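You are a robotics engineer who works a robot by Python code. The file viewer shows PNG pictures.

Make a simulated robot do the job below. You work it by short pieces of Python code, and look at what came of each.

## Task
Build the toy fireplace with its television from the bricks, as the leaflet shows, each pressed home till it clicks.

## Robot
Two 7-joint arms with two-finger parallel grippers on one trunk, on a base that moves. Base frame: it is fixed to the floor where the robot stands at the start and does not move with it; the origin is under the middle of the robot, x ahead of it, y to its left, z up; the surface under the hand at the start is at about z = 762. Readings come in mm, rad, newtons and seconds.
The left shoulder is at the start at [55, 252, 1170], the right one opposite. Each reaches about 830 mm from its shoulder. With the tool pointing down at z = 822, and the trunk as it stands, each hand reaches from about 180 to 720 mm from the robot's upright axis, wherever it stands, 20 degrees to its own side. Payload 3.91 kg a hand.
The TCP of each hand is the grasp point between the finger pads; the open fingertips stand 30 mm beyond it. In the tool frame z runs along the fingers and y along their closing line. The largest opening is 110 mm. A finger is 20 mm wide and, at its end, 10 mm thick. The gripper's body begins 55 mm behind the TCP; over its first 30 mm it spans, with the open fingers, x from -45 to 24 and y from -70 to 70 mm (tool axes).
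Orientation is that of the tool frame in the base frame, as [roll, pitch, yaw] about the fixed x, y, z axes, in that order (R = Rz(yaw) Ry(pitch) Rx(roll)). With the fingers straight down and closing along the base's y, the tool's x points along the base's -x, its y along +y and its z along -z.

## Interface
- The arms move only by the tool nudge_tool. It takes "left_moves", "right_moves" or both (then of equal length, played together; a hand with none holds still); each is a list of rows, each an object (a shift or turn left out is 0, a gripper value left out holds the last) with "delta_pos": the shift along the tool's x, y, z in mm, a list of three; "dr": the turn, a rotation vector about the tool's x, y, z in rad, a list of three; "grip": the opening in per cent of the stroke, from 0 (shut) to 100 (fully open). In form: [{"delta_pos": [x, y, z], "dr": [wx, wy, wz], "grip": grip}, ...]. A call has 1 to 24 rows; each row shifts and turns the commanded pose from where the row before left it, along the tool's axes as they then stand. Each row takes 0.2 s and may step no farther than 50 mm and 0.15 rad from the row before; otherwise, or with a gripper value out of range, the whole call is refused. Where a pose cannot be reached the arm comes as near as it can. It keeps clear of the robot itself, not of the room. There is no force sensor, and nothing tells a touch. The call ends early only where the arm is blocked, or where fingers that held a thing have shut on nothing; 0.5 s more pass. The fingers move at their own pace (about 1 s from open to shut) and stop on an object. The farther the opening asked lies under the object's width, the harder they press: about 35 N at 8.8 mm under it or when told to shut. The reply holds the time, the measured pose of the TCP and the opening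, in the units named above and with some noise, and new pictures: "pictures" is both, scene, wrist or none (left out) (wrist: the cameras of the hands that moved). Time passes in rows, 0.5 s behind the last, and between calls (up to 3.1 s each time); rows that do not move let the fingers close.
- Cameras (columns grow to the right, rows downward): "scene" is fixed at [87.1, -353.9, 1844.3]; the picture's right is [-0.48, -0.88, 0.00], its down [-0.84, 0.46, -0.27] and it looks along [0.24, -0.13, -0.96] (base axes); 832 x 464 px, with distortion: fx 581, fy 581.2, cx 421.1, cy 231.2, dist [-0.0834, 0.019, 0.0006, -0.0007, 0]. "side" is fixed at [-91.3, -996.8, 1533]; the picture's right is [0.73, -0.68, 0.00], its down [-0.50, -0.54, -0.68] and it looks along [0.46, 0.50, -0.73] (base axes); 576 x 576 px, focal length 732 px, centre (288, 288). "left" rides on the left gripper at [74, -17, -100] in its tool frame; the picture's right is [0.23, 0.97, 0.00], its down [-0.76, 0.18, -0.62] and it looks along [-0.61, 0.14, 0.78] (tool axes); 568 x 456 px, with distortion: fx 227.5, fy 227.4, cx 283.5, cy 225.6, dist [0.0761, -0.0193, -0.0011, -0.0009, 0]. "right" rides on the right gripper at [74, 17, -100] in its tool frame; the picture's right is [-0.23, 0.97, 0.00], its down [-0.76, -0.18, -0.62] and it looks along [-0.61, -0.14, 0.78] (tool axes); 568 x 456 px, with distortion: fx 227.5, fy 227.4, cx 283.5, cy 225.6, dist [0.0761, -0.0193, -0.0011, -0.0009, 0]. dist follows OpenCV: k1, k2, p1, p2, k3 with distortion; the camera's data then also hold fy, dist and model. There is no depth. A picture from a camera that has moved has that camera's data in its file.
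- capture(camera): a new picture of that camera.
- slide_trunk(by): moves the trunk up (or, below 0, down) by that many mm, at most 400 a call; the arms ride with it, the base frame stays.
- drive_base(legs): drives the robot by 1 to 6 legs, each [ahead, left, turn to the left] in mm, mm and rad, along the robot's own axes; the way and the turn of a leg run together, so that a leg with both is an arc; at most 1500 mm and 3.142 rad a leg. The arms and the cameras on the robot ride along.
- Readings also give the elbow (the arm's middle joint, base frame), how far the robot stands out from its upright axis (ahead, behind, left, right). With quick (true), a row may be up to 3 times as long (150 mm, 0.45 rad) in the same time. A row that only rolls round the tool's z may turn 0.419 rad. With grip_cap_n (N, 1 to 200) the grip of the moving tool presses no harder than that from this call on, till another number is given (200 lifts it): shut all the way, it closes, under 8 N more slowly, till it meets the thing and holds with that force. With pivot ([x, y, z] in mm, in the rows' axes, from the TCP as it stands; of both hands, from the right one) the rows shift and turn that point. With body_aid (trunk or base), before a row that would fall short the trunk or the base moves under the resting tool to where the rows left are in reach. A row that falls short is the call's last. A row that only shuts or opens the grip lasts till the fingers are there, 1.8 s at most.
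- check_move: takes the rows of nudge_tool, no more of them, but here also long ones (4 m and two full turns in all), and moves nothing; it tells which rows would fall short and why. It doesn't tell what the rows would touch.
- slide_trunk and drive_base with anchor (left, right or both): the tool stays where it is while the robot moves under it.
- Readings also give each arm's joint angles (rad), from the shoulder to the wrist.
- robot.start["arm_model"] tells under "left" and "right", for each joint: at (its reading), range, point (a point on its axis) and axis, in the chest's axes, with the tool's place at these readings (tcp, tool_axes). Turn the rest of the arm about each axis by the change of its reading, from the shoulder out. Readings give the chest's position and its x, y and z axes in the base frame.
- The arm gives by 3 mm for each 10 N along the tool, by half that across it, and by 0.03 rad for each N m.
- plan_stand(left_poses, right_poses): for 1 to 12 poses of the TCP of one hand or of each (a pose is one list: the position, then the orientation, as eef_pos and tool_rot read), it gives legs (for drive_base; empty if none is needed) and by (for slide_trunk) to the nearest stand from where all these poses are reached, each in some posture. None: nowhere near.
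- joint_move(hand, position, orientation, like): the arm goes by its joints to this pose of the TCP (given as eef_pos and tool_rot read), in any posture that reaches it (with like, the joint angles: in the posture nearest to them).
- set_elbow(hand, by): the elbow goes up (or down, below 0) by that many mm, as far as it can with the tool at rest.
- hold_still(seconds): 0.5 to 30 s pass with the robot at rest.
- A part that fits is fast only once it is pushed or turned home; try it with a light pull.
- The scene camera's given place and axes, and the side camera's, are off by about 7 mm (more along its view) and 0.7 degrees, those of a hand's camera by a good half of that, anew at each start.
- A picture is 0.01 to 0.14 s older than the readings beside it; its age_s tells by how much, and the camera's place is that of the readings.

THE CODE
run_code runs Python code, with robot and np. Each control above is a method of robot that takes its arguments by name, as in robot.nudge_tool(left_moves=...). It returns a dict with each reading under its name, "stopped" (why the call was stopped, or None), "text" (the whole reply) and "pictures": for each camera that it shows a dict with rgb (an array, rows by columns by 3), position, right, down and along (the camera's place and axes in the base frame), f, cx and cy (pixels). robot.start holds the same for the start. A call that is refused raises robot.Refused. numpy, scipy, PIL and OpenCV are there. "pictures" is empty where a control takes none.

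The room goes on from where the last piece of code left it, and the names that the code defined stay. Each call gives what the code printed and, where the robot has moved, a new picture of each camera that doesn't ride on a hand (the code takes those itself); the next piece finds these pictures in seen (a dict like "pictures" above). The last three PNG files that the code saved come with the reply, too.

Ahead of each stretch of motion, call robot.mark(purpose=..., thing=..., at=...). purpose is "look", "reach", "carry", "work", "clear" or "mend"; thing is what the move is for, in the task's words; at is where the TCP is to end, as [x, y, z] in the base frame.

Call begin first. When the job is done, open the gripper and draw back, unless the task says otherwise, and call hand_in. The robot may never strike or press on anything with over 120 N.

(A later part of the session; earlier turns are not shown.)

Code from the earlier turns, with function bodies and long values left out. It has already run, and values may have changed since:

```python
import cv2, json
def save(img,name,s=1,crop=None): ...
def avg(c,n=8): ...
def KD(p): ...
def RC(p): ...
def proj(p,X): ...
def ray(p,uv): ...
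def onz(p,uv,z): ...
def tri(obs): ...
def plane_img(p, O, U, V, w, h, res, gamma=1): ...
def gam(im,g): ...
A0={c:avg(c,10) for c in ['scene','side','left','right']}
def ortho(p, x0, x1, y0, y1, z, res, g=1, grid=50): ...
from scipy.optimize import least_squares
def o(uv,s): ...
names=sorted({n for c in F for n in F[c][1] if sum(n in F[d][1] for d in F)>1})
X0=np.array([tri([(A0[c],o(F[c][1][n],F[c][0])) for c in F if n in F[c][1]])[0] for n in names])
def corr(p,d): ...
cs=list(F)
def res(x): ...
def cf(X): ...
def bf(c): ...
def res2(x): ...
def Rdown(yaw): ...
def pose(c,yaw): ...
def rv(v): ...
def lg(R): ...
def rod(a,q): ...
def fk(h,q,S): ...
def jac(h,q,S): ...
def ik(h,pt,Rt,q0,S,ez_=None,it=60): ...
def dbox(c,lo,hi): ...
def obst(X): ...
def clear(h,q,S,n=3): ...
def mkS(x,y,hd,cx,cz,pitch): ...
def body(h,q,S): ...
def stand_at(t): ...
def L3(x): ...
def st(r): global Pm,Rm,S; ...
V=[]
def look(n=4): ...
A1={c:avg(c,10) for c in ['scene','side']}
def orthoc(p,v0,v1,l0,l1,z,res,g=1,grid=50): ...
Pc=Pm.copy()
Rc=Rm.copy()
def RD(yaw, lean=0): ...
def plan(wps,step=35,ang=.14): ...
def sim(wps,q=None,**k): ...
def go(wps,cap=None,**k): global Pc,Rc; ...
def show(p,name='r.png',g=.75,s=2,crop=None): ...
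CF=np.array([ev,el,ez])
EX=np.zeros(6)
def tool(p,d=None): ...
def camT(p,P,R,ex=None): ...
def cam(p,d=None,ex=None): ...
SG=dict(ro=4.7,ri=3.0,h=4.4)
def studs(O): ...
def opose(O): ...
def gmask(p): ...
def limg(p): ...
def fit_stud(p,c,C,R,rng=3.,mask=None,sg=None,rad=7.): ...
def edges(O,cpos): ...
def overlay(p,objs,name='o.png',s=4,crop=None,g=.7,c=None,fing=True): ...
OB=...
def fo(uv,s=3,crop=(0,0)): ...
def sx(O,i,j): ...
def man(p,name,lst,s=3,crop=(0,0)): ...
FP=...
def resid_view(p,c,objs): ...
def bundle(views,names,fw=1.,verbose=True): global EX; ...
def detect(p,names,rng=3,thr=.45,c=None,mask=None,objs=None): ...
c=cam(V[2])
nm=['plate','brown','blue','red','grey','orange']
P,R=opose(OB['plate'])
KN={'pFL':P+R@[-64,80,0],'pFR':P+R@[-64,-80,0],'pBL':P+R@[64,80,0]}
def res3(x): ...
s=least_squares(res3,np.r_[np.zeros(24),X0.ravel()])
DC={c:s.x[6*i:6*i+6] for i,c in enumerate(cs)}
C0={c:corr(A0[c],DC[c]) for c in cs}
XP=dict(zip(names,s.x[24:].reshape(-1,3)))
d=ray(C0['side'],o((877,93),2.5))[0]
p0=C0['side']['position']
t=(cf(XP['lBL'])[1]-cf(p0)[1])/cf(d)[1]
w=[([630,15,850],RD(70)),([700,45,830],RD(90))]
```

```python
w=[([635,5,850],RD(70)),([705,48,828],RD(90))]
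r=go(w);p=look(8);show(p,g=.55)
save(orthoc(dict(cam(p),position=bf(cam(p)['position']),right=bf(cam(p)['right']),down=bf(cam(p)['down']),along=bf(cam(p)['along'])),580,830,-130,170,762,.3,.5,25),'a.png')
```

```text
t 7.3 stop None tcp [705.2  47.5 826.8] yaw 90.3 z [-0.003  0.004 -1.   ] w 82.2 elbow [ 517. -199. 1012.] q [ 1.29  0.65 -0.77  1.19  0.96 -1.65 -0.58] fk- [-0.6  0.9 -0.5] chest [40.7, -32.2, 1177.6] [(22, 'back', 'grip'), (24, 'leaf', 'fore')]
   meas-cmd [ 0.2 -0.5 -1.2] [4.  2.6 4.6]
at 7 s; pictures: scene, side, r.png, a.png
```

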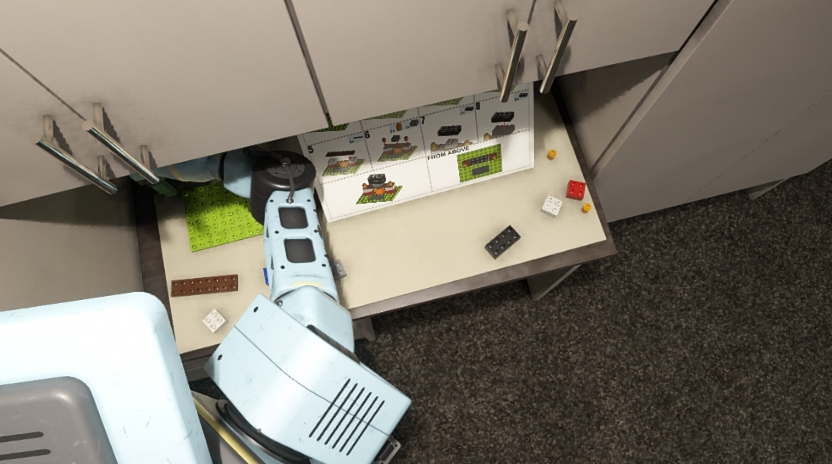

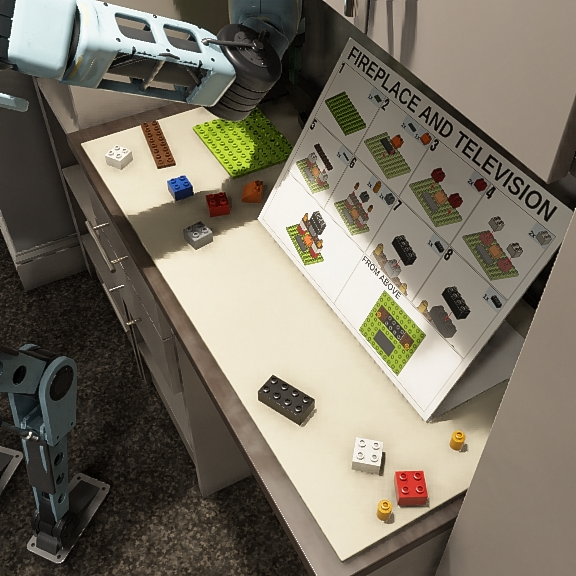

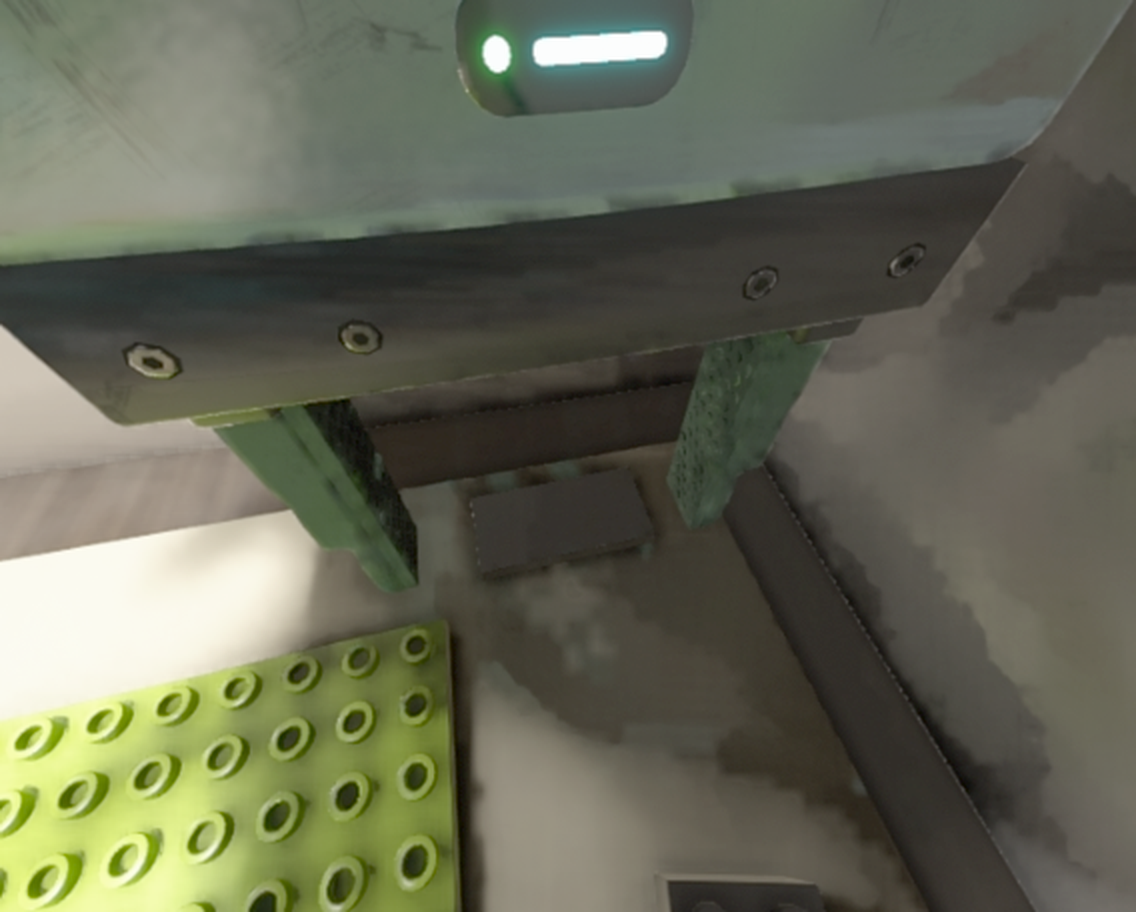

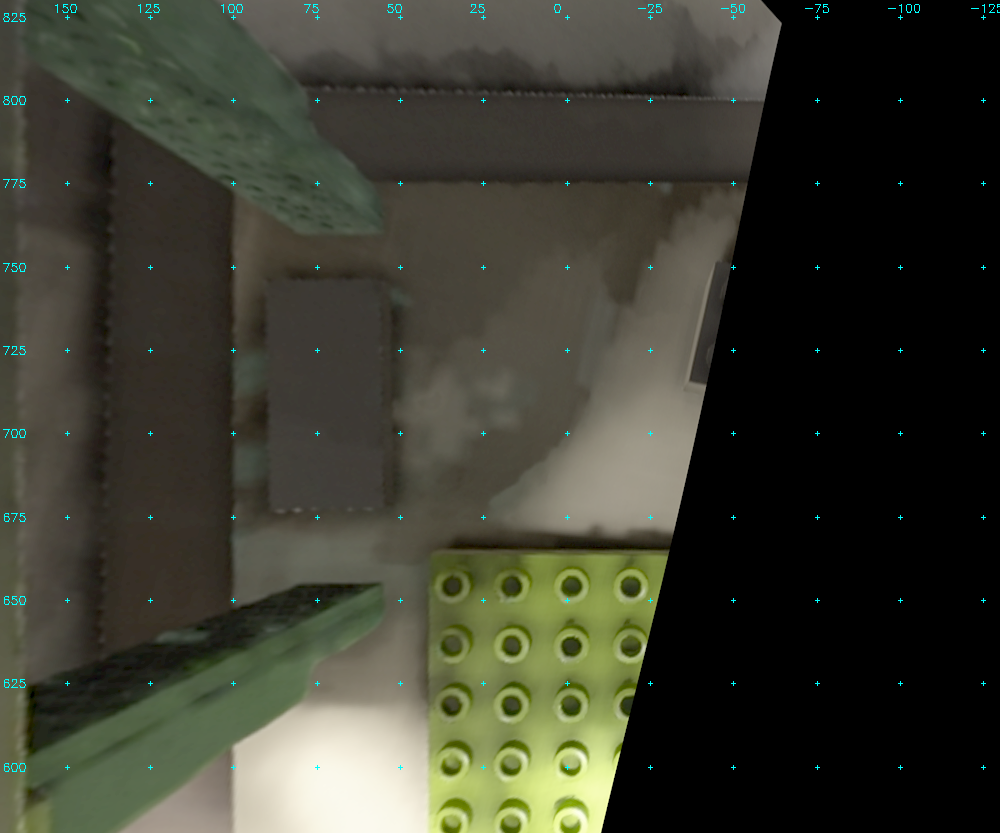

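```python
def detect_edges(p,names,rng=3,c=None,mask=None,objs=None,only=None,seg=5.,thr=.12):
    c=c or cam(p);m=cv2.dilate(gmask(p),np.ones((3,3))) if mask is None else mask;objs=objs or OB;Lm=p['rgb'].astype(np.float32)
    for n in names:
        O=objs[n];P,R=opose(O);l=[]
        for a,b,k in edges(O,c['position']):
            if only and not any(k.startswith(x) for x in only): continue
            ln=np.linalg.norm(b-a);ns=max(1,int((ln-3)/seg))
            if np.linalg.norm(np.diff(proj(c,P+np.array([a,b])@R.T),axis=0))<8: continue
            for i in range(ns):
                ts=(1.5+(ln-3)*(i+np.linspace(0,1,9))/ns)/ln;X=a+(b-a)*ts[:,None];uv=proj(c,P+X@R.T)
                if uv.min()<4 or uv[:,0].max()>563 or uv[:,1].max()>451 or m[np.int32(uv[:,1].round()),np.int32(uv[:,0].round())].any(): continue
                t=uv[-1]-uv[0];t/=np.linalg.norm(t);nn=np.array([-t[1],t[0]]);ss=np.arange(-rng-.6,rng+.61,.1)
                G=uv[None]+ss[:,None,None]*nn;pr=cv2.remap(Lm,G[...,0].astype(np.float32),G[...,1].astype(np.float32),cv2.INTER_CUBIC).mean(1)
                gr=np.linalg.norm(pr[12:]-pr[:-12],axis=1);j=np.argmax(gr);stg=gr[j]/(np.linalg.norm(pr[j+6])+10)
                if 0<j<len(gr)-1 and stg>thr: l.append((X[4],uv[4]+ss[j+6]*nn,nn,.4,k))
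        p.setdefault('eds',{})[n]=l
nm=['plate','brown','blue','red','grey']
for rng in (3,1.5):
    detect(V[3],['plate'],rng);bundle(V[1:4],nm,verbose=rng<2)
c=cam(V[3]);X=onz(c,[fo(a,2) for a in [(471,498),(628,469),(654,537),(480,572)]],OB['plate']['p'][2]);print(X,X.mean(0))
OB['tile']['p']=X.mean(0)
overlay(V[3],[OB['tile'],OB['plate']],'a.png',7,(170,200,380,340),g=.45)
show(V[3],'b.png',.45,7,(170,200,380,340))
```

```text
cost 83.5 394 EX [-3.58 -5.14  4.91] [-1.1  6.4 -3.5] sd [0.39 0.37 0.55] [1.7 1.8 2.5]
 finger [[0.4, -1.7], [0.0, 1.3], [-1.0, -0.0], [-0.0, 1.6], [-0.1, -1.4], [1.2, 0.2], [0.3, -0.1], [-0.7, 1.2]]
  d [-0.06  0.54 -0.46] [-2.3  0.1  2.4] rms 0.84
  d [-0.13 -0.53  0.55] [1.9 1.5 2.1] rms 0.69
  d [ 0.19 -0.   -0.09] [-0.8 -0.5 -3.2] rms 0.56
  plate [602.05 -43.16 774.82] -0.41 sd [0.38 0.39 0.63 0.14]
  brown [467.23  23.58 774.61] -9.46 sd [0.38 0.45 0.71 0.15]
  blue [ 450.64 -110.63  787.58] -1.98 sd [0.8  0.75 3.3  0.87]
  red [ 485.12 -176.49  786.67] -14.56 sd [1.58 0.68 4.12 1.15]
  grey [ 428.75 -225.03  787.68] 8.74 sd [0.67 0.78 1.77 0.46]
[[678.912  79.958 774.816]
 [741.99   79.807 774.816]
 [741.739  48.325 774.816]
 [679.185  48.905 774.816]] [710.457  64.249 774.816]
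at 7 s; pictures: a.png, b.png
```

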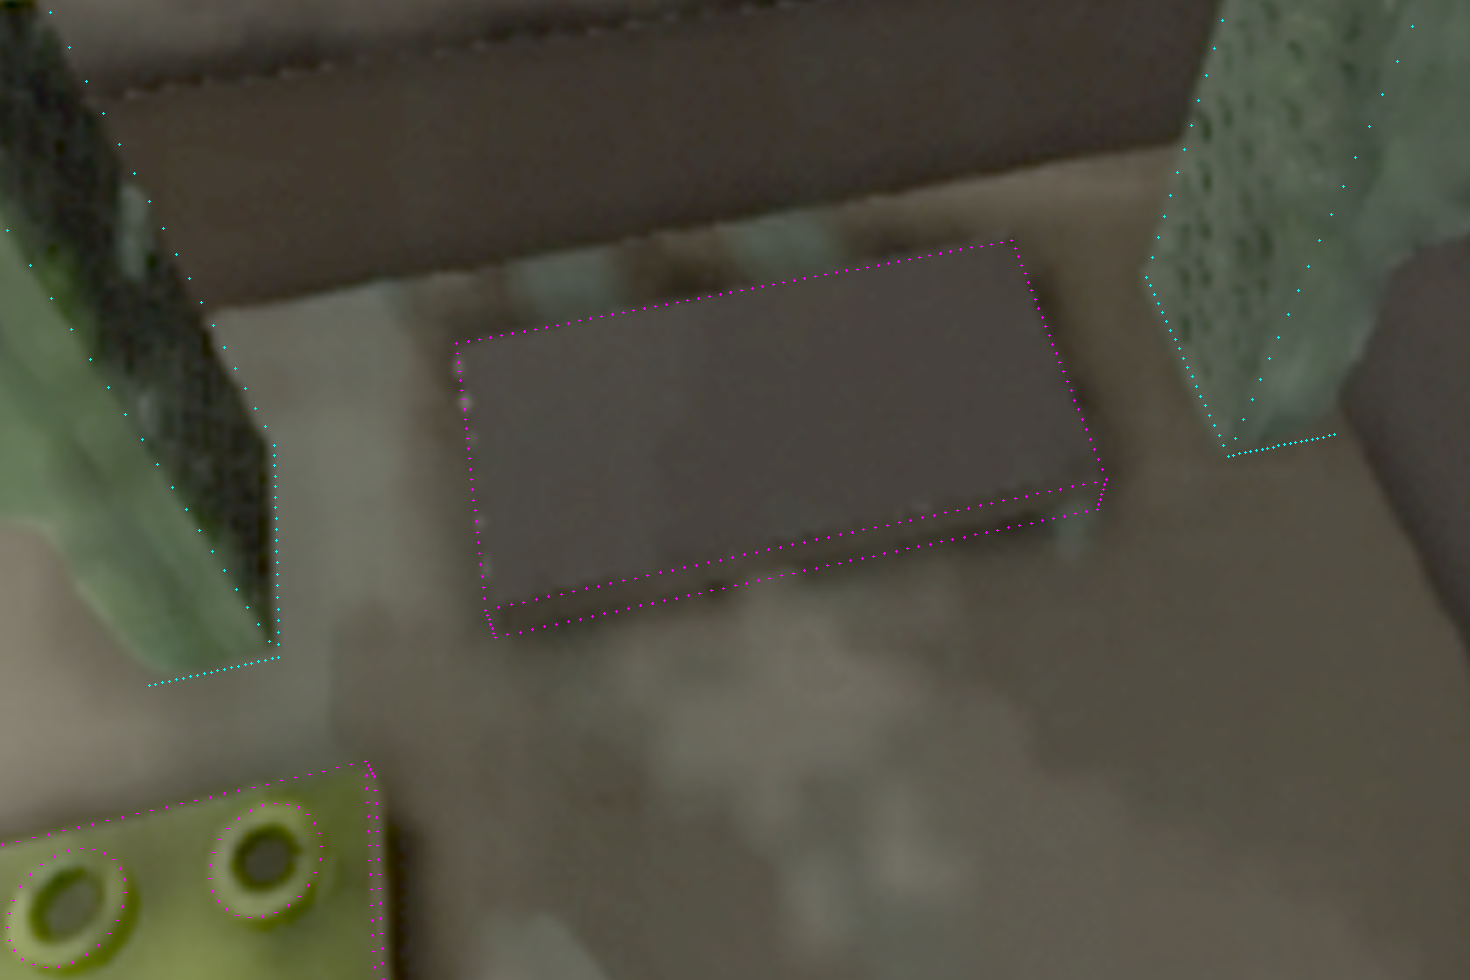

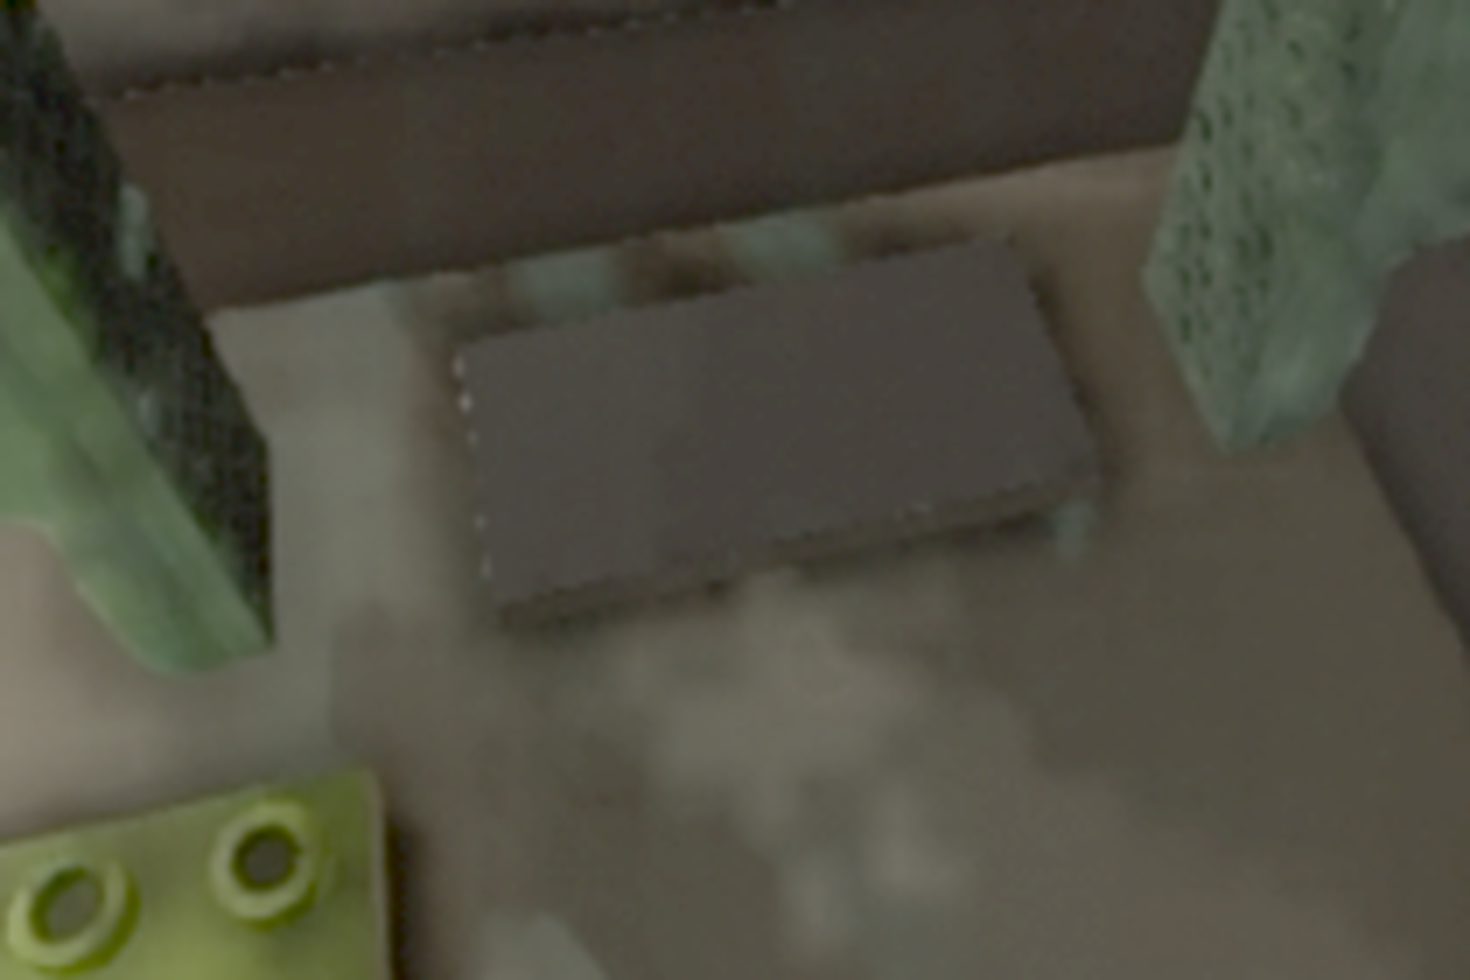

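```python
def locate(p,names,rngs=(3,1.5),verbose=True,objs=None,mask=None):
    objs=objs or OB
    for rng in rngs:
        detect(p,names,rng,objs=objs,mask=mask)
        def f(d):
            e=resid_view(p,cam(p,d),{n:objs[n] for n in names});return np.r_[d[:3]/.7,d[3:]/.003,np.sign(e)*np.sqrt(2*(np.sqrt(1+e*e)-1))]
        s=least_squares(f,p.get('d',np.zeros(6)),x_scale='jac');p['d']=s.x
    P,R=tool(p)
    if verbose: print('  located tcp',P.round(2),'yaw %.2f'%np.degrees(np.arctan2(-R[0,1],R[1,1])),'z',R[:,2].round(4),'d',s.x[:3].round(2),(s.x[3:]*1000).round(1),'n',{n:len(p['pts'][n]) for n in names},'rms %.2f'%np.sqrt(np.mean(s.fun**2)),'true-cmd',(P-cf(Pc)).round(2),(lg(R@(CF@Rc).T)*1000).round(1))
    return P,R
r=go([([709.7,64.4,812],RD(89.5)),([709.7,64.4,802.3],None,None,6)]);p=look(8);locate(p,['plate'])
overlay(p,[OB['tile'],OB['plate']],'a.png',7,(170,200,380,340),g=.45)
```

```text
t 8.3 stop None tcp [709.5  64.9 801.1] yaw 89.9 z [ 0.003 -0.001 -1.   ] w 82.2 elbow [ 514. -172. 1008.] q [ 1.31  0.58 -0.79  1.06  0.92 -1.58 -0.61] fk- [0.1 0.4 0.7] chest [40.8, -32.2, 1177.6] [(17, 'back', 'grip'), (19, 'lwall', 'wrist')]
   meas-cmd [-0.2  0.5 -1.2] [-1.  -2.6  6.3]
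  located tcp [709.95  64.24 801.5 ] yaw 89.90 z [ 0.001 -0.001 -1.   ] d [ 0.49 -0.7   0.4 ] [-0.4  1.7  0.7] n {'plate': 8} rms 0.52 true-cmd [ 0.25 -0.16 -0.8 ] [-1.4 -0.9  7. ]
at 8 s; pictures: scene, side, a.png
```

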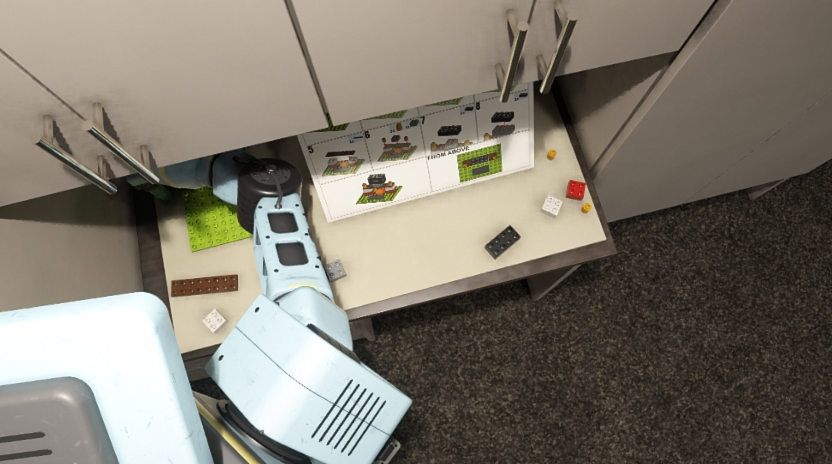

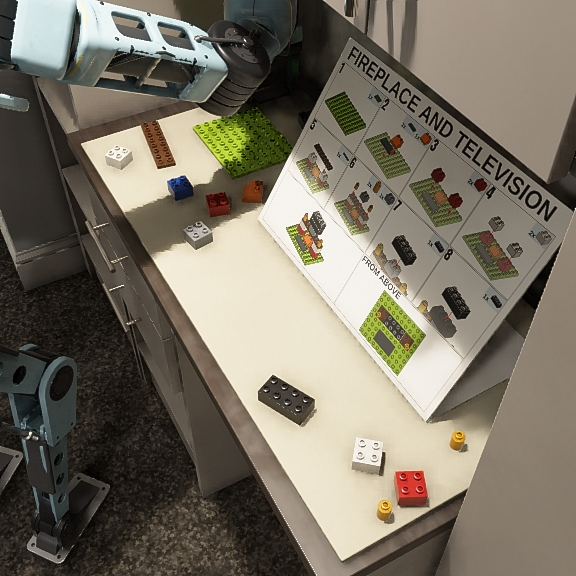

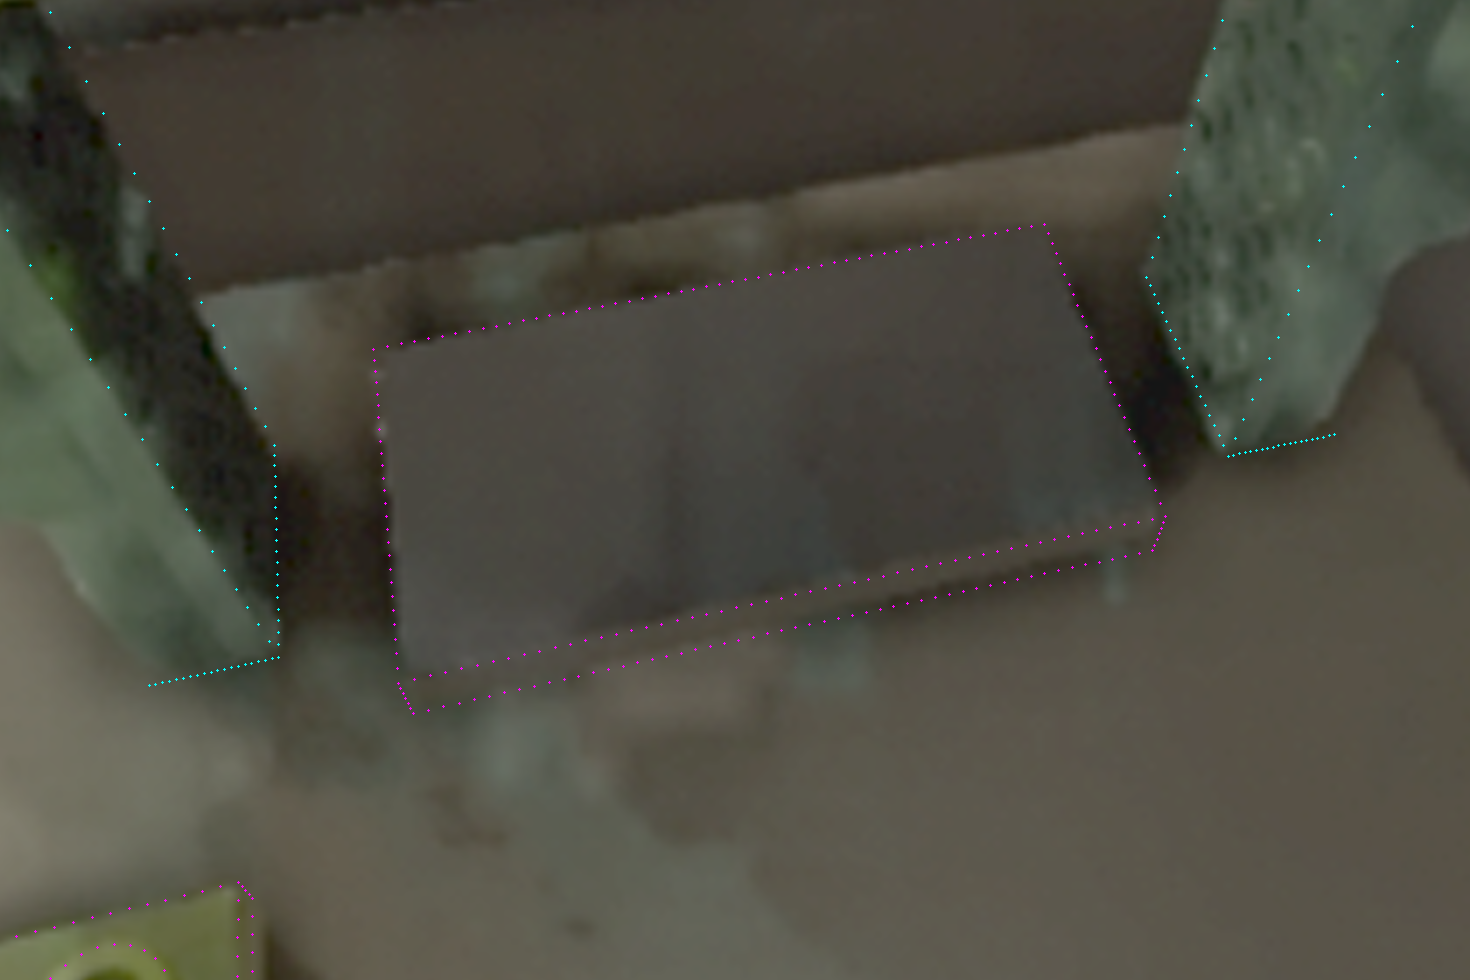

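```python
def here(dv=0,dl=0,dz=0): return cf(Pc)+[dv,dl,dz]
r=go([(here(.3,0,-1.1),None),(here(.3,0,-1.1),None,0)],cap=20);p=look(8);locate(p,['plate'])
overlay(p,[OB['tile'],OB['plate']],'a.png',7,(170,200,380,340),g=.45)
```

```text
t 9.8 stop None tcp [709.6  64.8 800.5] yaw 89.6 z [-0.002  0.    -1.   ] w 62.9 elbow [ 514. -172. 1008.] q [ 1.31  0.58 -0.79  1.06  0.92 -1.59 -0.6 ] fk- [-0.6  0.3  1.3] chest [40.7, -32.3, 1177.6] [(17, 'back', 'grip'), (20, 'lwall', 'wrist')]
   meas-cmd [-0.4  0.4 -0.7] [0.  1.6 1.3]
  located tcp [709.69  63.71 800.8 ] yaw 89.63 z [-0.003 -0.    -1.   ] d [ 0.09 -1.06  0.3 ] [-0.2  1.4  0.9] n {'plate': 8} rms 0.55 true-cmd [-0.31 -0.69 -0.4 ] [-0.2  3.   2.3]
at 10 s; pictures: scene, side, a.png
```

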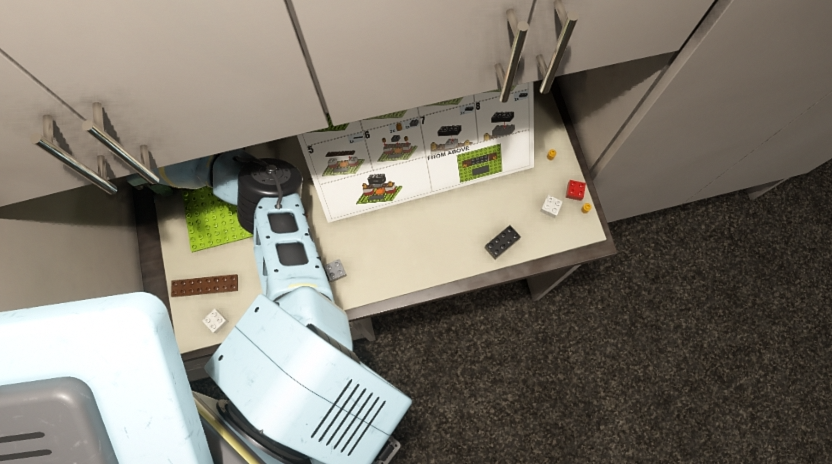

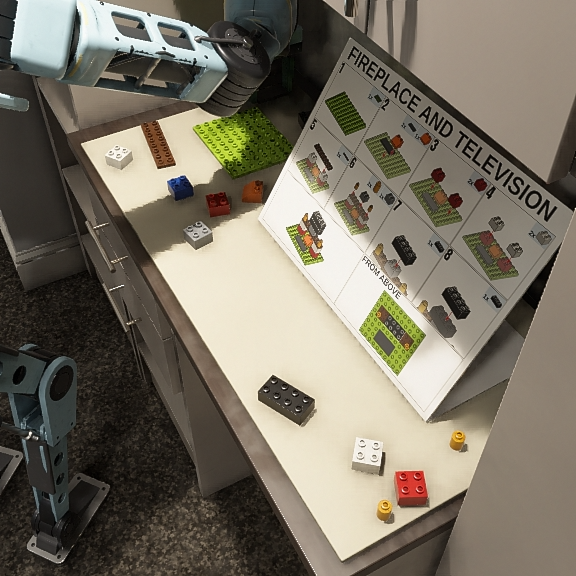

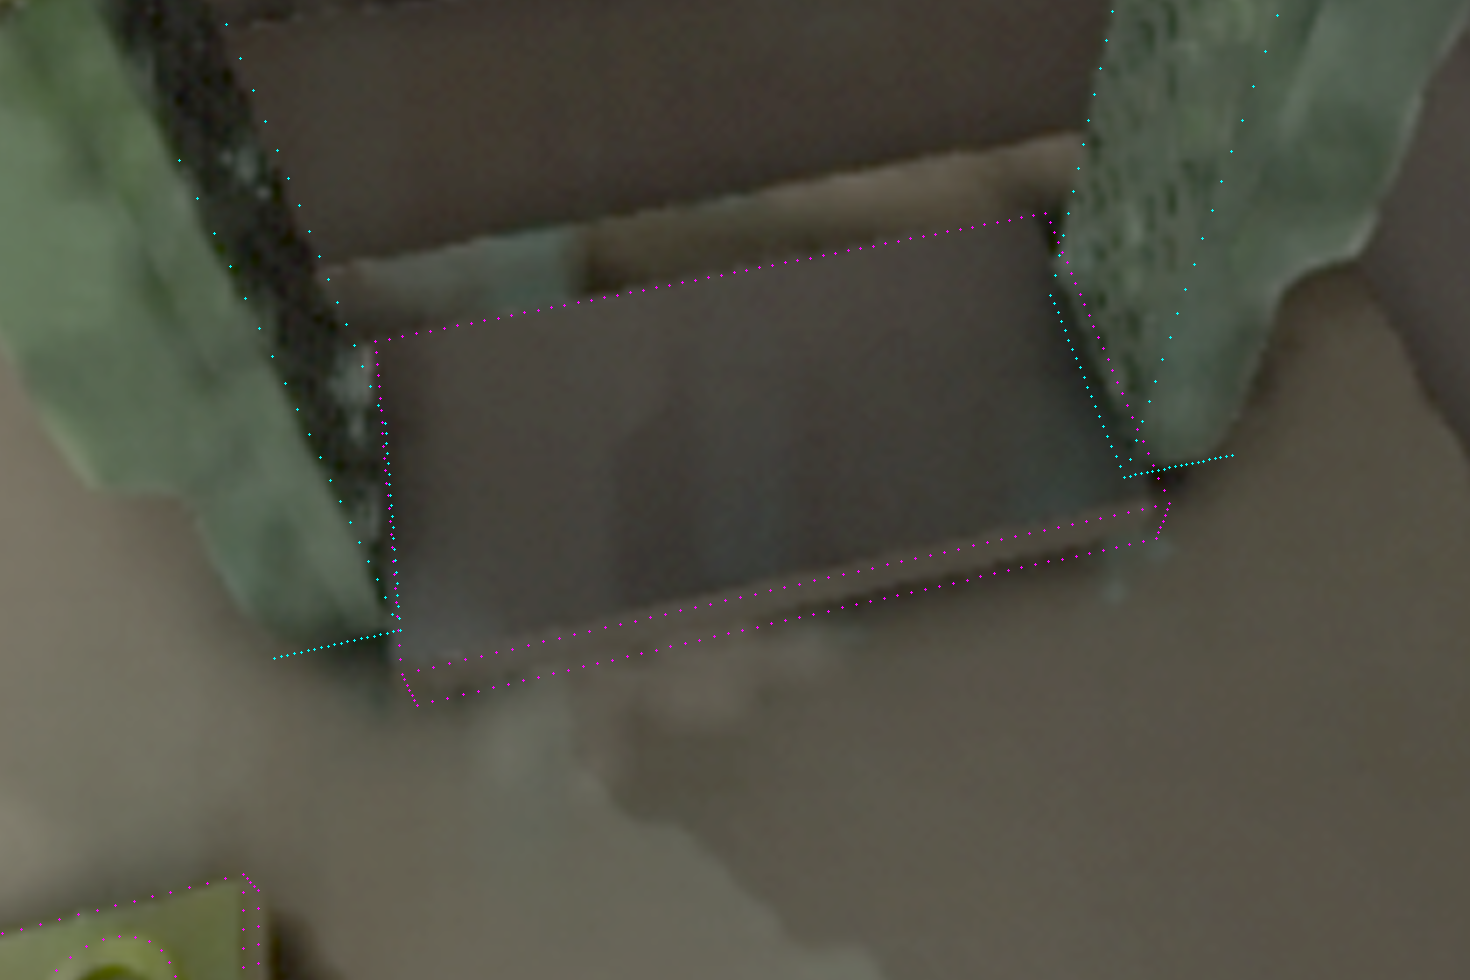

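```python
def onplate(a,b,z=0): P,R=opose(OB['plate']);return P+R@[a,b,z]
tg=onplate(-32,0);print(tg)
w=[(here(0,0,8),None,None,8),([695,48,828],RD(86),None,20),([625,0,838],RD(45)),([tg[0]+4,tg[1]+4,828],RD(3)),([tg[0],tg[1],817],RD(-.6),None,8)]
sim(w)
robot.mark(purpose='carry',thing='dark grey tile',at=L3(bf([tg[0],tg[1],808])))
r=go(w);p=look(8);locate(p,['plate']);show(p,'a.png',.6,5,(130,170,430,400))
```

```text
[570.055 -42.927 774.816]
[710.  64. 809.] el [ 515. -174. 1007.] [ 1.31  0.59 -0.79  1.08  0.92 -1.6  -0.6 ] 0.0 [(16, 'back', 'grip'), (20, 'lwall', 'wrist')]
[702.  56. 819.] el [ 515. -189. 1006.] [ 1.29  0.62 -0.77  1.17  0.94 -1.64 -0.54] 0.0 [(22, 'back', 'grip'), (28, 'lwall', 'wrist')]
[695.  48. 828.] el [ 515. -202. 1005.] [ 1.26  0.66 -0.75  1.25  0.95 -1.67 -0.48] 0.0 [(25, 'leaf', 'fore'), (29, 'back', 'grip')]
[683.  40. 830.] el [ 511. -216. 1000.] [ 1.22  0.69 -0.72  1.33  0.95 -1.69 -0.32] 0.0 [(27, 'leaf', 'fore'), (36, 'back', 'grip')]
[672.  32. 831.] el [ 508. -228.  995.] [ 1.18  0.71 -0.69  1.41  0.95 -1.71 -0.18] 0.0 [(30, 'leaf', 'fore'), (40, 'lwall', 'grip')]
[660.  24. 833.] el [ 503. -240.  990.] [ 1.13  0.73 -0.66  1.48  0.95 -1.73 -0.03] 0.0 [(20, 'leaf', 'fore'), (43, 'lwall', 'grip')]
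[648.  16. 835.] el [ 499. -251.  986.] [ 1.09  0.75 -0.63  1.55  0.95 -1.75  0.12] 0.0 [(22, 'leaf', 'fore'), (46, 'lwall', 'grip')]
[637.   8. 836.] el [ 494. -262.  982.] [ 1.04  0.77 -0.6   1.62  0.95 -1.77  0.26] 0.0 [(27, 'leaf', 'fore'), (50, 'lwall', 'grip')]
[625.  -0. 838.] el [ 489. -273.  978.] [ 0.99  0.79 -0.56  1.68  0.95 -1.79  0.4 ] 0.0 [(18, 'leaf', 'fore'), (55, 'lwall', 'grip')]
[617.  -6. 836.] el [ 484. -280.  974.] [ 0.95  0.8  -0.53  1.73  0.94 -1.8   0.54] 0.0 [(15, 'leaf', 'fore'), (60, 'lwall', 'grip')]
[608. -13. 835.] el [ 478. -288.  970.] [ 0.91  0.8  -0.5   1.77  0.94 -1.81  0.67] 0.0 [(20, 'leaf', 'fore'), (66, 'lwall', 'grip')]
[600. -19. 833.] el [ 472. -295.  966.] [ 0.87  0.81 -0.47  1.81  0.93 -1.82  0.8 ] 0.0 [(25, 'leaf', 'fore'), (74, 'lwall', 'grip')]
[591. -26. 831.] el [ 466. -302.  962.] [ 0.82  0.81 -0.44  1.85  0.92 -1.83  0.93] 0.0 [(29, 'leaf', 'fore'), (82, 'lwall', 'grip')]
[583. -32. 830.] el [ 459. -308.  957.] [ 0.78  0.81 -0.41  1.89  0.91 -1.83  1.05] 0.0 [(30, 'leaf', 'fore'), (92, 'lwall', 'grip')]
[574. -39. 828.] el [ 452. -315.  953.] [ 0.73  0.81 -0.37  1.93  0.9  -1.84  1.18] 0.0 [(30, 'leaf', 'fore'), (103, 'lwall', 'grip')]
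[572. -41. 822.] el [ 449. -317.  951.] [ 0.71  0.81 -0.37  1.93  0.89 -1.83  1.21] 0.0 [(30, 'leaf', 'fore'), (107, 'lwall', 'grip')]
[570. -43. 817.] el [ 446. -319.  949.] [ 0.69  0.8  -0.36  1.93  0.88 -1.82  1.23] 0.0 [(30, 'leaf', 'fore'), (109, 'lwall', 'grip')]
t 13.6 stop None tcp [571.5 -44.2 816.5] yaw -0.5 z [ 0.002  0.005 -1.   ] w 63.0 elbow [ 454. -328.  964.] q [ 0.73  0.86 -0.44  1.93  0.93 -1.76  1.27] fk- [-0.8  1.3 -0.2] chest [40.6, -32.2, 1177.9] [(29, 'leaf', 'fore'), (109, 'lwall', 'grip')]
   meas-cmd [ 1.4 -1.3 -0.5] [ 4.6 -2.   1.7]
  located tcp [569.98 -42.81 816.73] yaw -0.45 z [ 0.002  0.002 -1.   ] d [-1.51  1.38  0.23] [-2.3 -0.3  1. ] n {'plate': 34} rms 0.76 true-cmd [-0.07  0.11 -0.27] [ 2.3 -2.3  2.7]
at 14 s; pictures: scene, side, a.png
```

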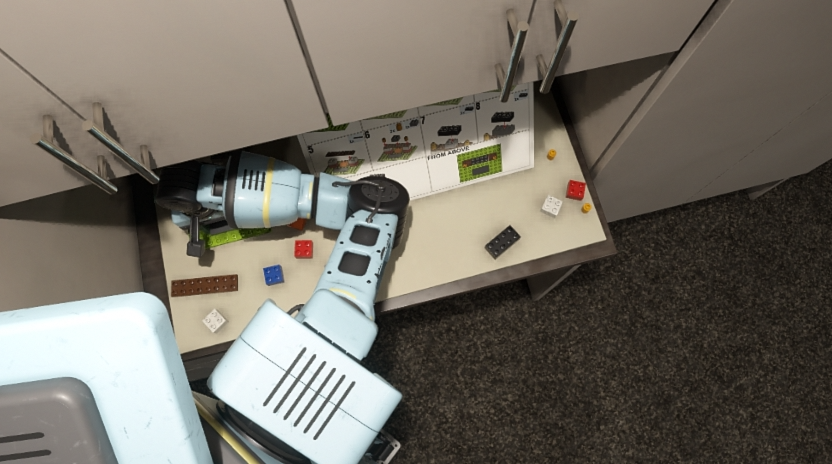

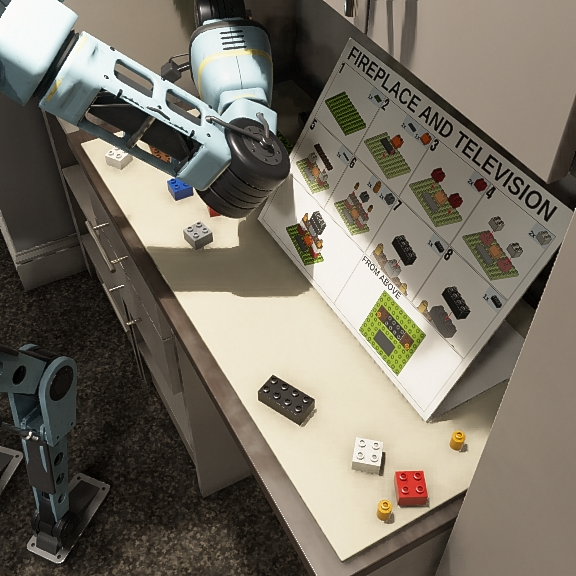

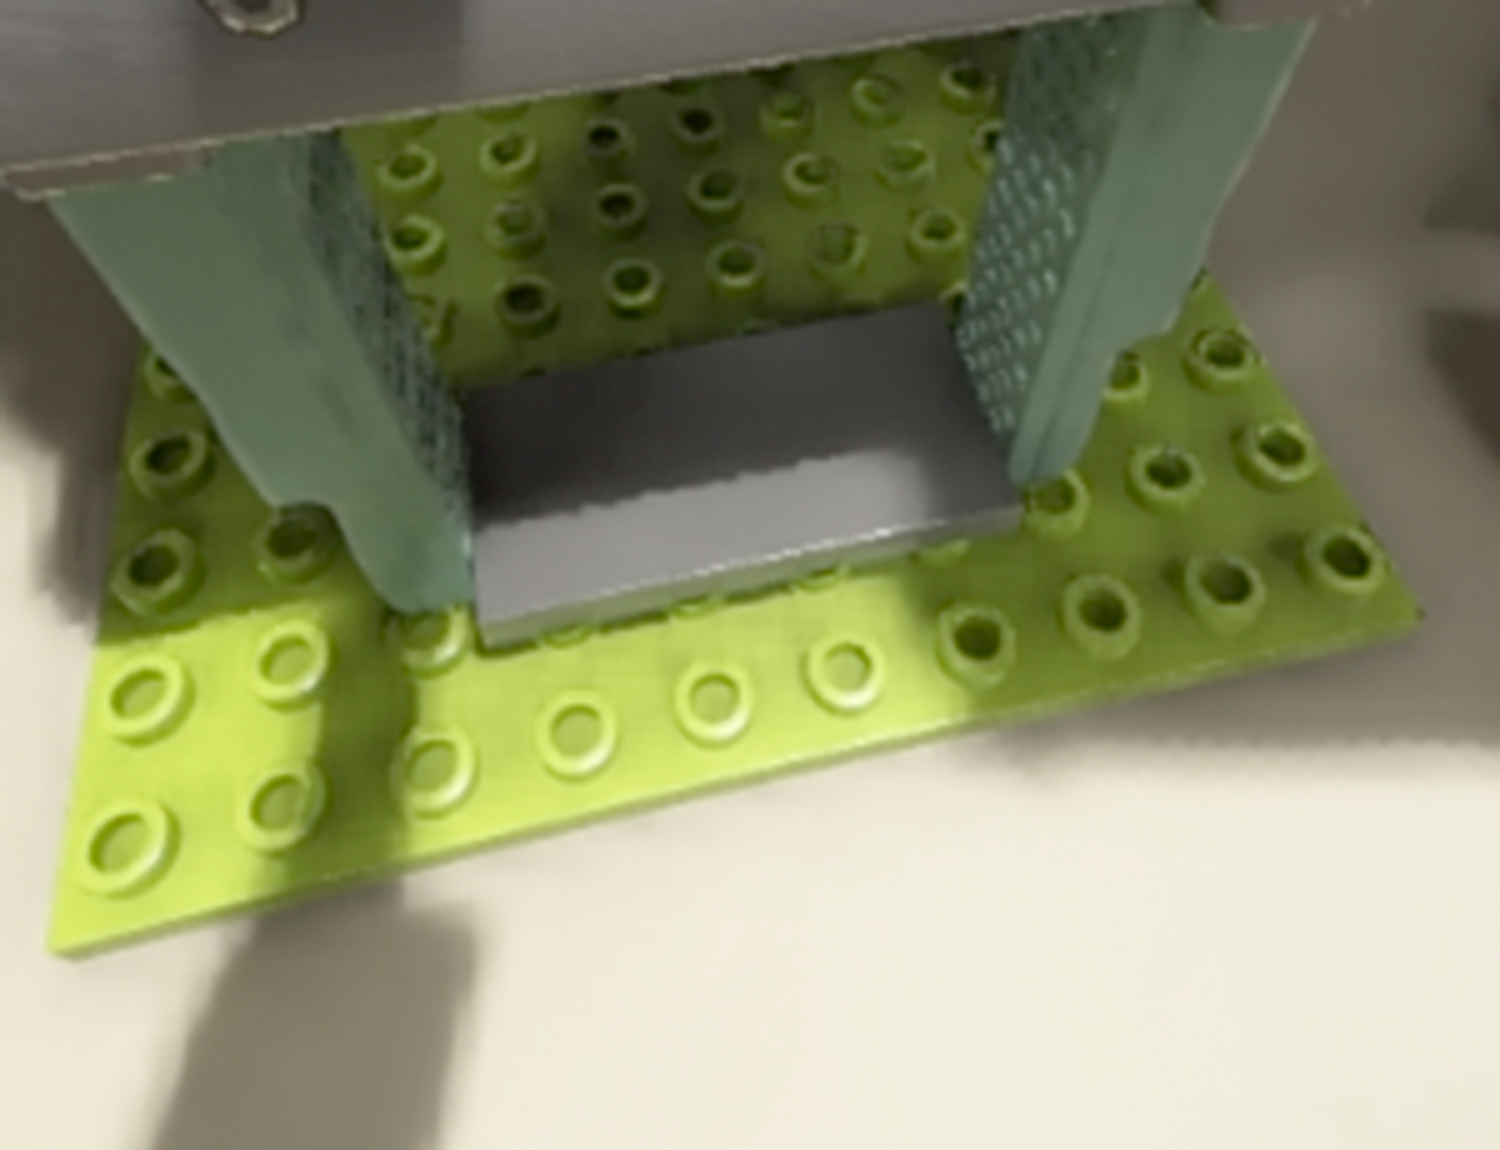

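```python
import inspect
CLR=.3
def edges(O,cpos):
    P,R=opose(O);o_=R.T@(cpos-P);a,b=np.array(O['n'])*8-CLR;h=O['h'];E=[]
    if O.get('kind')=='round': return E
    cs_=[(a,b),(-a,b),(-a,-b),(a,-b)];vis=[o_[1]>b,o_[0]<-a,o_[1]<-b,o_[0]>a]
    if O.get('kind')=='slope':
        zl=-h+O.get('lip',4)
        E=[([a,b,0],[0,b,0],'t0'),([a,-b,0],[0,-b,0],'t2'),([a,b,0],[a,-b,0],'t3'),([0,b,0],[-a,b,zl],'s0'),([0,-b,0],[-a,-b,zl],'s2'),([-a,b,zl],[-a,-b,zl],'l1')]
    for i in range(4):
        p0,p1=cs_[i],cs_[(i+1)%4]
        if O.get('kind')!='slope':
            E.append(([*p0,0],[*p1,0],'t%d'%i))
            if vis[i] or vis[i-1]: E.append(([*p0,0],[*p0,-h],'v%d'%i))
        if vis[i]: E.append(([*p0,-h],[*p1,-h],'b%d'%i))
    return [(np.array(a_,float),np.array(b_,float),k) for a_,b_,k in E]
FL=np.diag([-1.,1,-1])
def held_obj(p,name,hx,R0=FL):
    P,R=tool(p);return dict(OB[name],p=P+R@hx[:3],R=R@rv(hx[3:])@R0,col=(255,255,0))
def omask(p,objs,c=None,m=None,pad=1):
    c=c or cam(p);m=gmask(p) if m is None else m.copy()
    for O in objs:
        P,R=opose(O);a,b=np.array(O['n'])*8+pad-1;X=[[x,y,z] for x in(-a,a) for y in(-b,b) for z in(0,-O['h'])]
        if O.get('kind')!='tile': X+=[[x,y,SG['h']] for x in(3-a,a-3) for y in(3-b,b-3)]
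        uv=proj(c,P+np.array(X)@R.T)
        if uv.min()>-5000: cv2.fillConvexPoly(m,cv2.convexHull(np.int32(uv.round())),1)
    return m
def edge_report(p,O,n,c=None):
    c=c or cam(p);P,R=opose(O);D={}
    for X,U,N,sg,k in p['eds'][n]: D.setdefault(k,[]).append((U-proj(c,P+R@X)[0])@N)
    print('  edges',{k:np.round(v,1).tolist() for k,v in D.items()})
def fit_held(p,name,h0,sig=(1.5,.4,.4,.004,.02,.004),R0=FL,only=None,rngs=(3,1.5),thr=.1):
    hx=np.array(h0,float)
    for rng in rngs:
        ob={'H':held_obj(p,name,hx,R0)};detect(p,['H'],rng,objs=ob,thr=.4);detect_edges(p,['H'],rng,objs=ob,only=only,thr=thr);c=cam(p)
        def f(x):
            e=resid_view(p,c,{'H':held_obj(p,name,x,R0)});return np.r_[(x-h0)/sig,np.sign(e)*np.sqrt(2*(np.sqrt(1+e*e)-1))]
        s=least_squares(f,hx,x_scale='jac');hx=s.x
    sd=np.sqrt(np.diag(np.linalg.inv(s.jac.T@s.jac)))
    O=held_obj(p,name,hx,R0);print('  held',hx[:3].round(2),(hx[3:]*1000).round(1),'sd',sd[:3].round(2),(sd[3:]*1000).round(1),'studs',[(U-proj(c,O['p']+O['R']@X)[0]).round(1).tolist() for X,U,_ in p['pts']['H']]);edge_report(p,O,'H')
    return hx
def rel(O):
    P,R=opose(OB['plate']);Po,Ro=opose(O);b=R.T@(Po+Ro@[0,0,-O['h']]-P);a=lg(R.T@Ro);print('  bottom centre on plate',b.round(2),'rot deg',np.degrees(a).round(2));return b,a
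p=V[-1];h0=np.array([-.4,0,26,0,0,0])
locate(p,['plate'],mask=omask(p,[held_obj(p,'tile',h0)]))
detect(p,['brown'],2)
bundle(V[1:],nm)
hx=fit_held(p,'tile',h0);O=held_obj(p,'tile',hx);rel(O)
detect_edges(p,['plate'],2);edge_report(p,OB['plate'],'plate');del p['eds']['plate']
overlay(p,[O,OB['plate']],'a.png',7,(170,200,380,340),g=.6)
```

```text
located tcp [569.99 -42.8  816.74] yaw -0.45 z [ 0.002  0.002 -1.   ] d [-1.5   1.39  0.24] [-2.4 -0.1  0.9] n {'plate': 33} rms 0.74 true-cmd [-0.07  0.12 -0.26] [ 2.2 -2.1  2.6]
cost 111.6 510 EX [-3.02 -5.23  4.36] [-0.6  6.  -5.7] sd [0.33 0.32 0.53] [1.4 1.4 2.2]
 finger [[0.8, -1.6], [0.3, 1.2], [-1.2, 0.5], [-0.3, 1.9], [0.5, -1.5], [1.6, 0.1], [-0.1, 0.5], [-1.1, 1.7]]
  d [ 0.39  0.19 -0.59] [-2.9 -0.4  1.7] rms 0.84
  d [ 0.21 -0.49  0.3 ] [1.6 1.8 1.8] rms 0.69
  d [ 0.08  0.34 -0.21] [-0.5 -0.6 -3.5] rms 0.57
  d [ 0.34 -0.32  0.3 ] [-0.3  1.   0.4] rms 0.52
  d [-0.05 -0.69  0.2 ] [-0.2  0.8  0.6] rms 0.55
  d [-0.97  0.96 -0.  ] [-1.3  0.2  0.9] rms 0.8
  plate [602.1  -43.46 775.16] -0.3 sd [0.32 0.28 0.57 0.13]
  brown [467.09  23.09 774.79] -9.37 sd [0.28 0.38 0.66 0.13]
  blue [ 450.66 -111.2   787.98] -1.88 sd [0.78 0.71 3.29 0.87]
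  red [ 485.23 -177.01  787.18] -14.47 sd [1.58 0.64 4.12 1.15]
  grey [ 428.94 -225.63  788.19] 8.82 sd [0.64 0.74 1.75 0.46]
  held [-0.96  0.   25.79] [  2.4 -10.4  -5. ] sd [0.2  0.4  0.36] [3.7 8.  2.8] studs []
  edges {'t1': [-0.1, -0.1, -0.0, -0.0, 0.1, 0.1, 0.2, 0.1, 0.2, 0.2, -1.1, -0.6], 'b1': [0.7, 0.7, 0.1, 0.9, 0.1, -0.2, -0.2, -0.2], 't3': [0.1, -0.0, 0.2, 0.1, -0.0, 0.2, 0.1, 0.1, 0.1, 0.1, -0.2]}
  bottom centre on plate [-30.49   0.15   9.15] rot deg [ 0.05 -0.7   0.13]
  edges {'t0': [0.1, 0.0, -1.8, -0.4, 0.2, 0.0, -0.1, 0.0, 0.0, -0.0, 0.1, 0.0], 't1': [0.1, 0.1, 0.0, 0.0, 0.1, 0.4, 0.2, 0.2, 0.2, 0.1, 0.3, 0.2, 0.3, 0.2, 0.3, 0.2, 0.4, 0.3, 0.4, 0.4, -0.5, -0.4, -0.6], 'b1': [0.9, 0.9, -1.7, 1.0, 1.1, -1.9, 1.1, 1.0, -1.9, 1.0, 1.0, -1.7, -1.8, 1.0, -1.7, -1.6, -1.7, 1.3, 1.2, 1.3, 1.3], 't2': [-0.9, -1.8, -0.4, -0.8, -0.4, -0.4, -0.3, -0.7, -1.2]}
at 14 s; pictures: a.png
```

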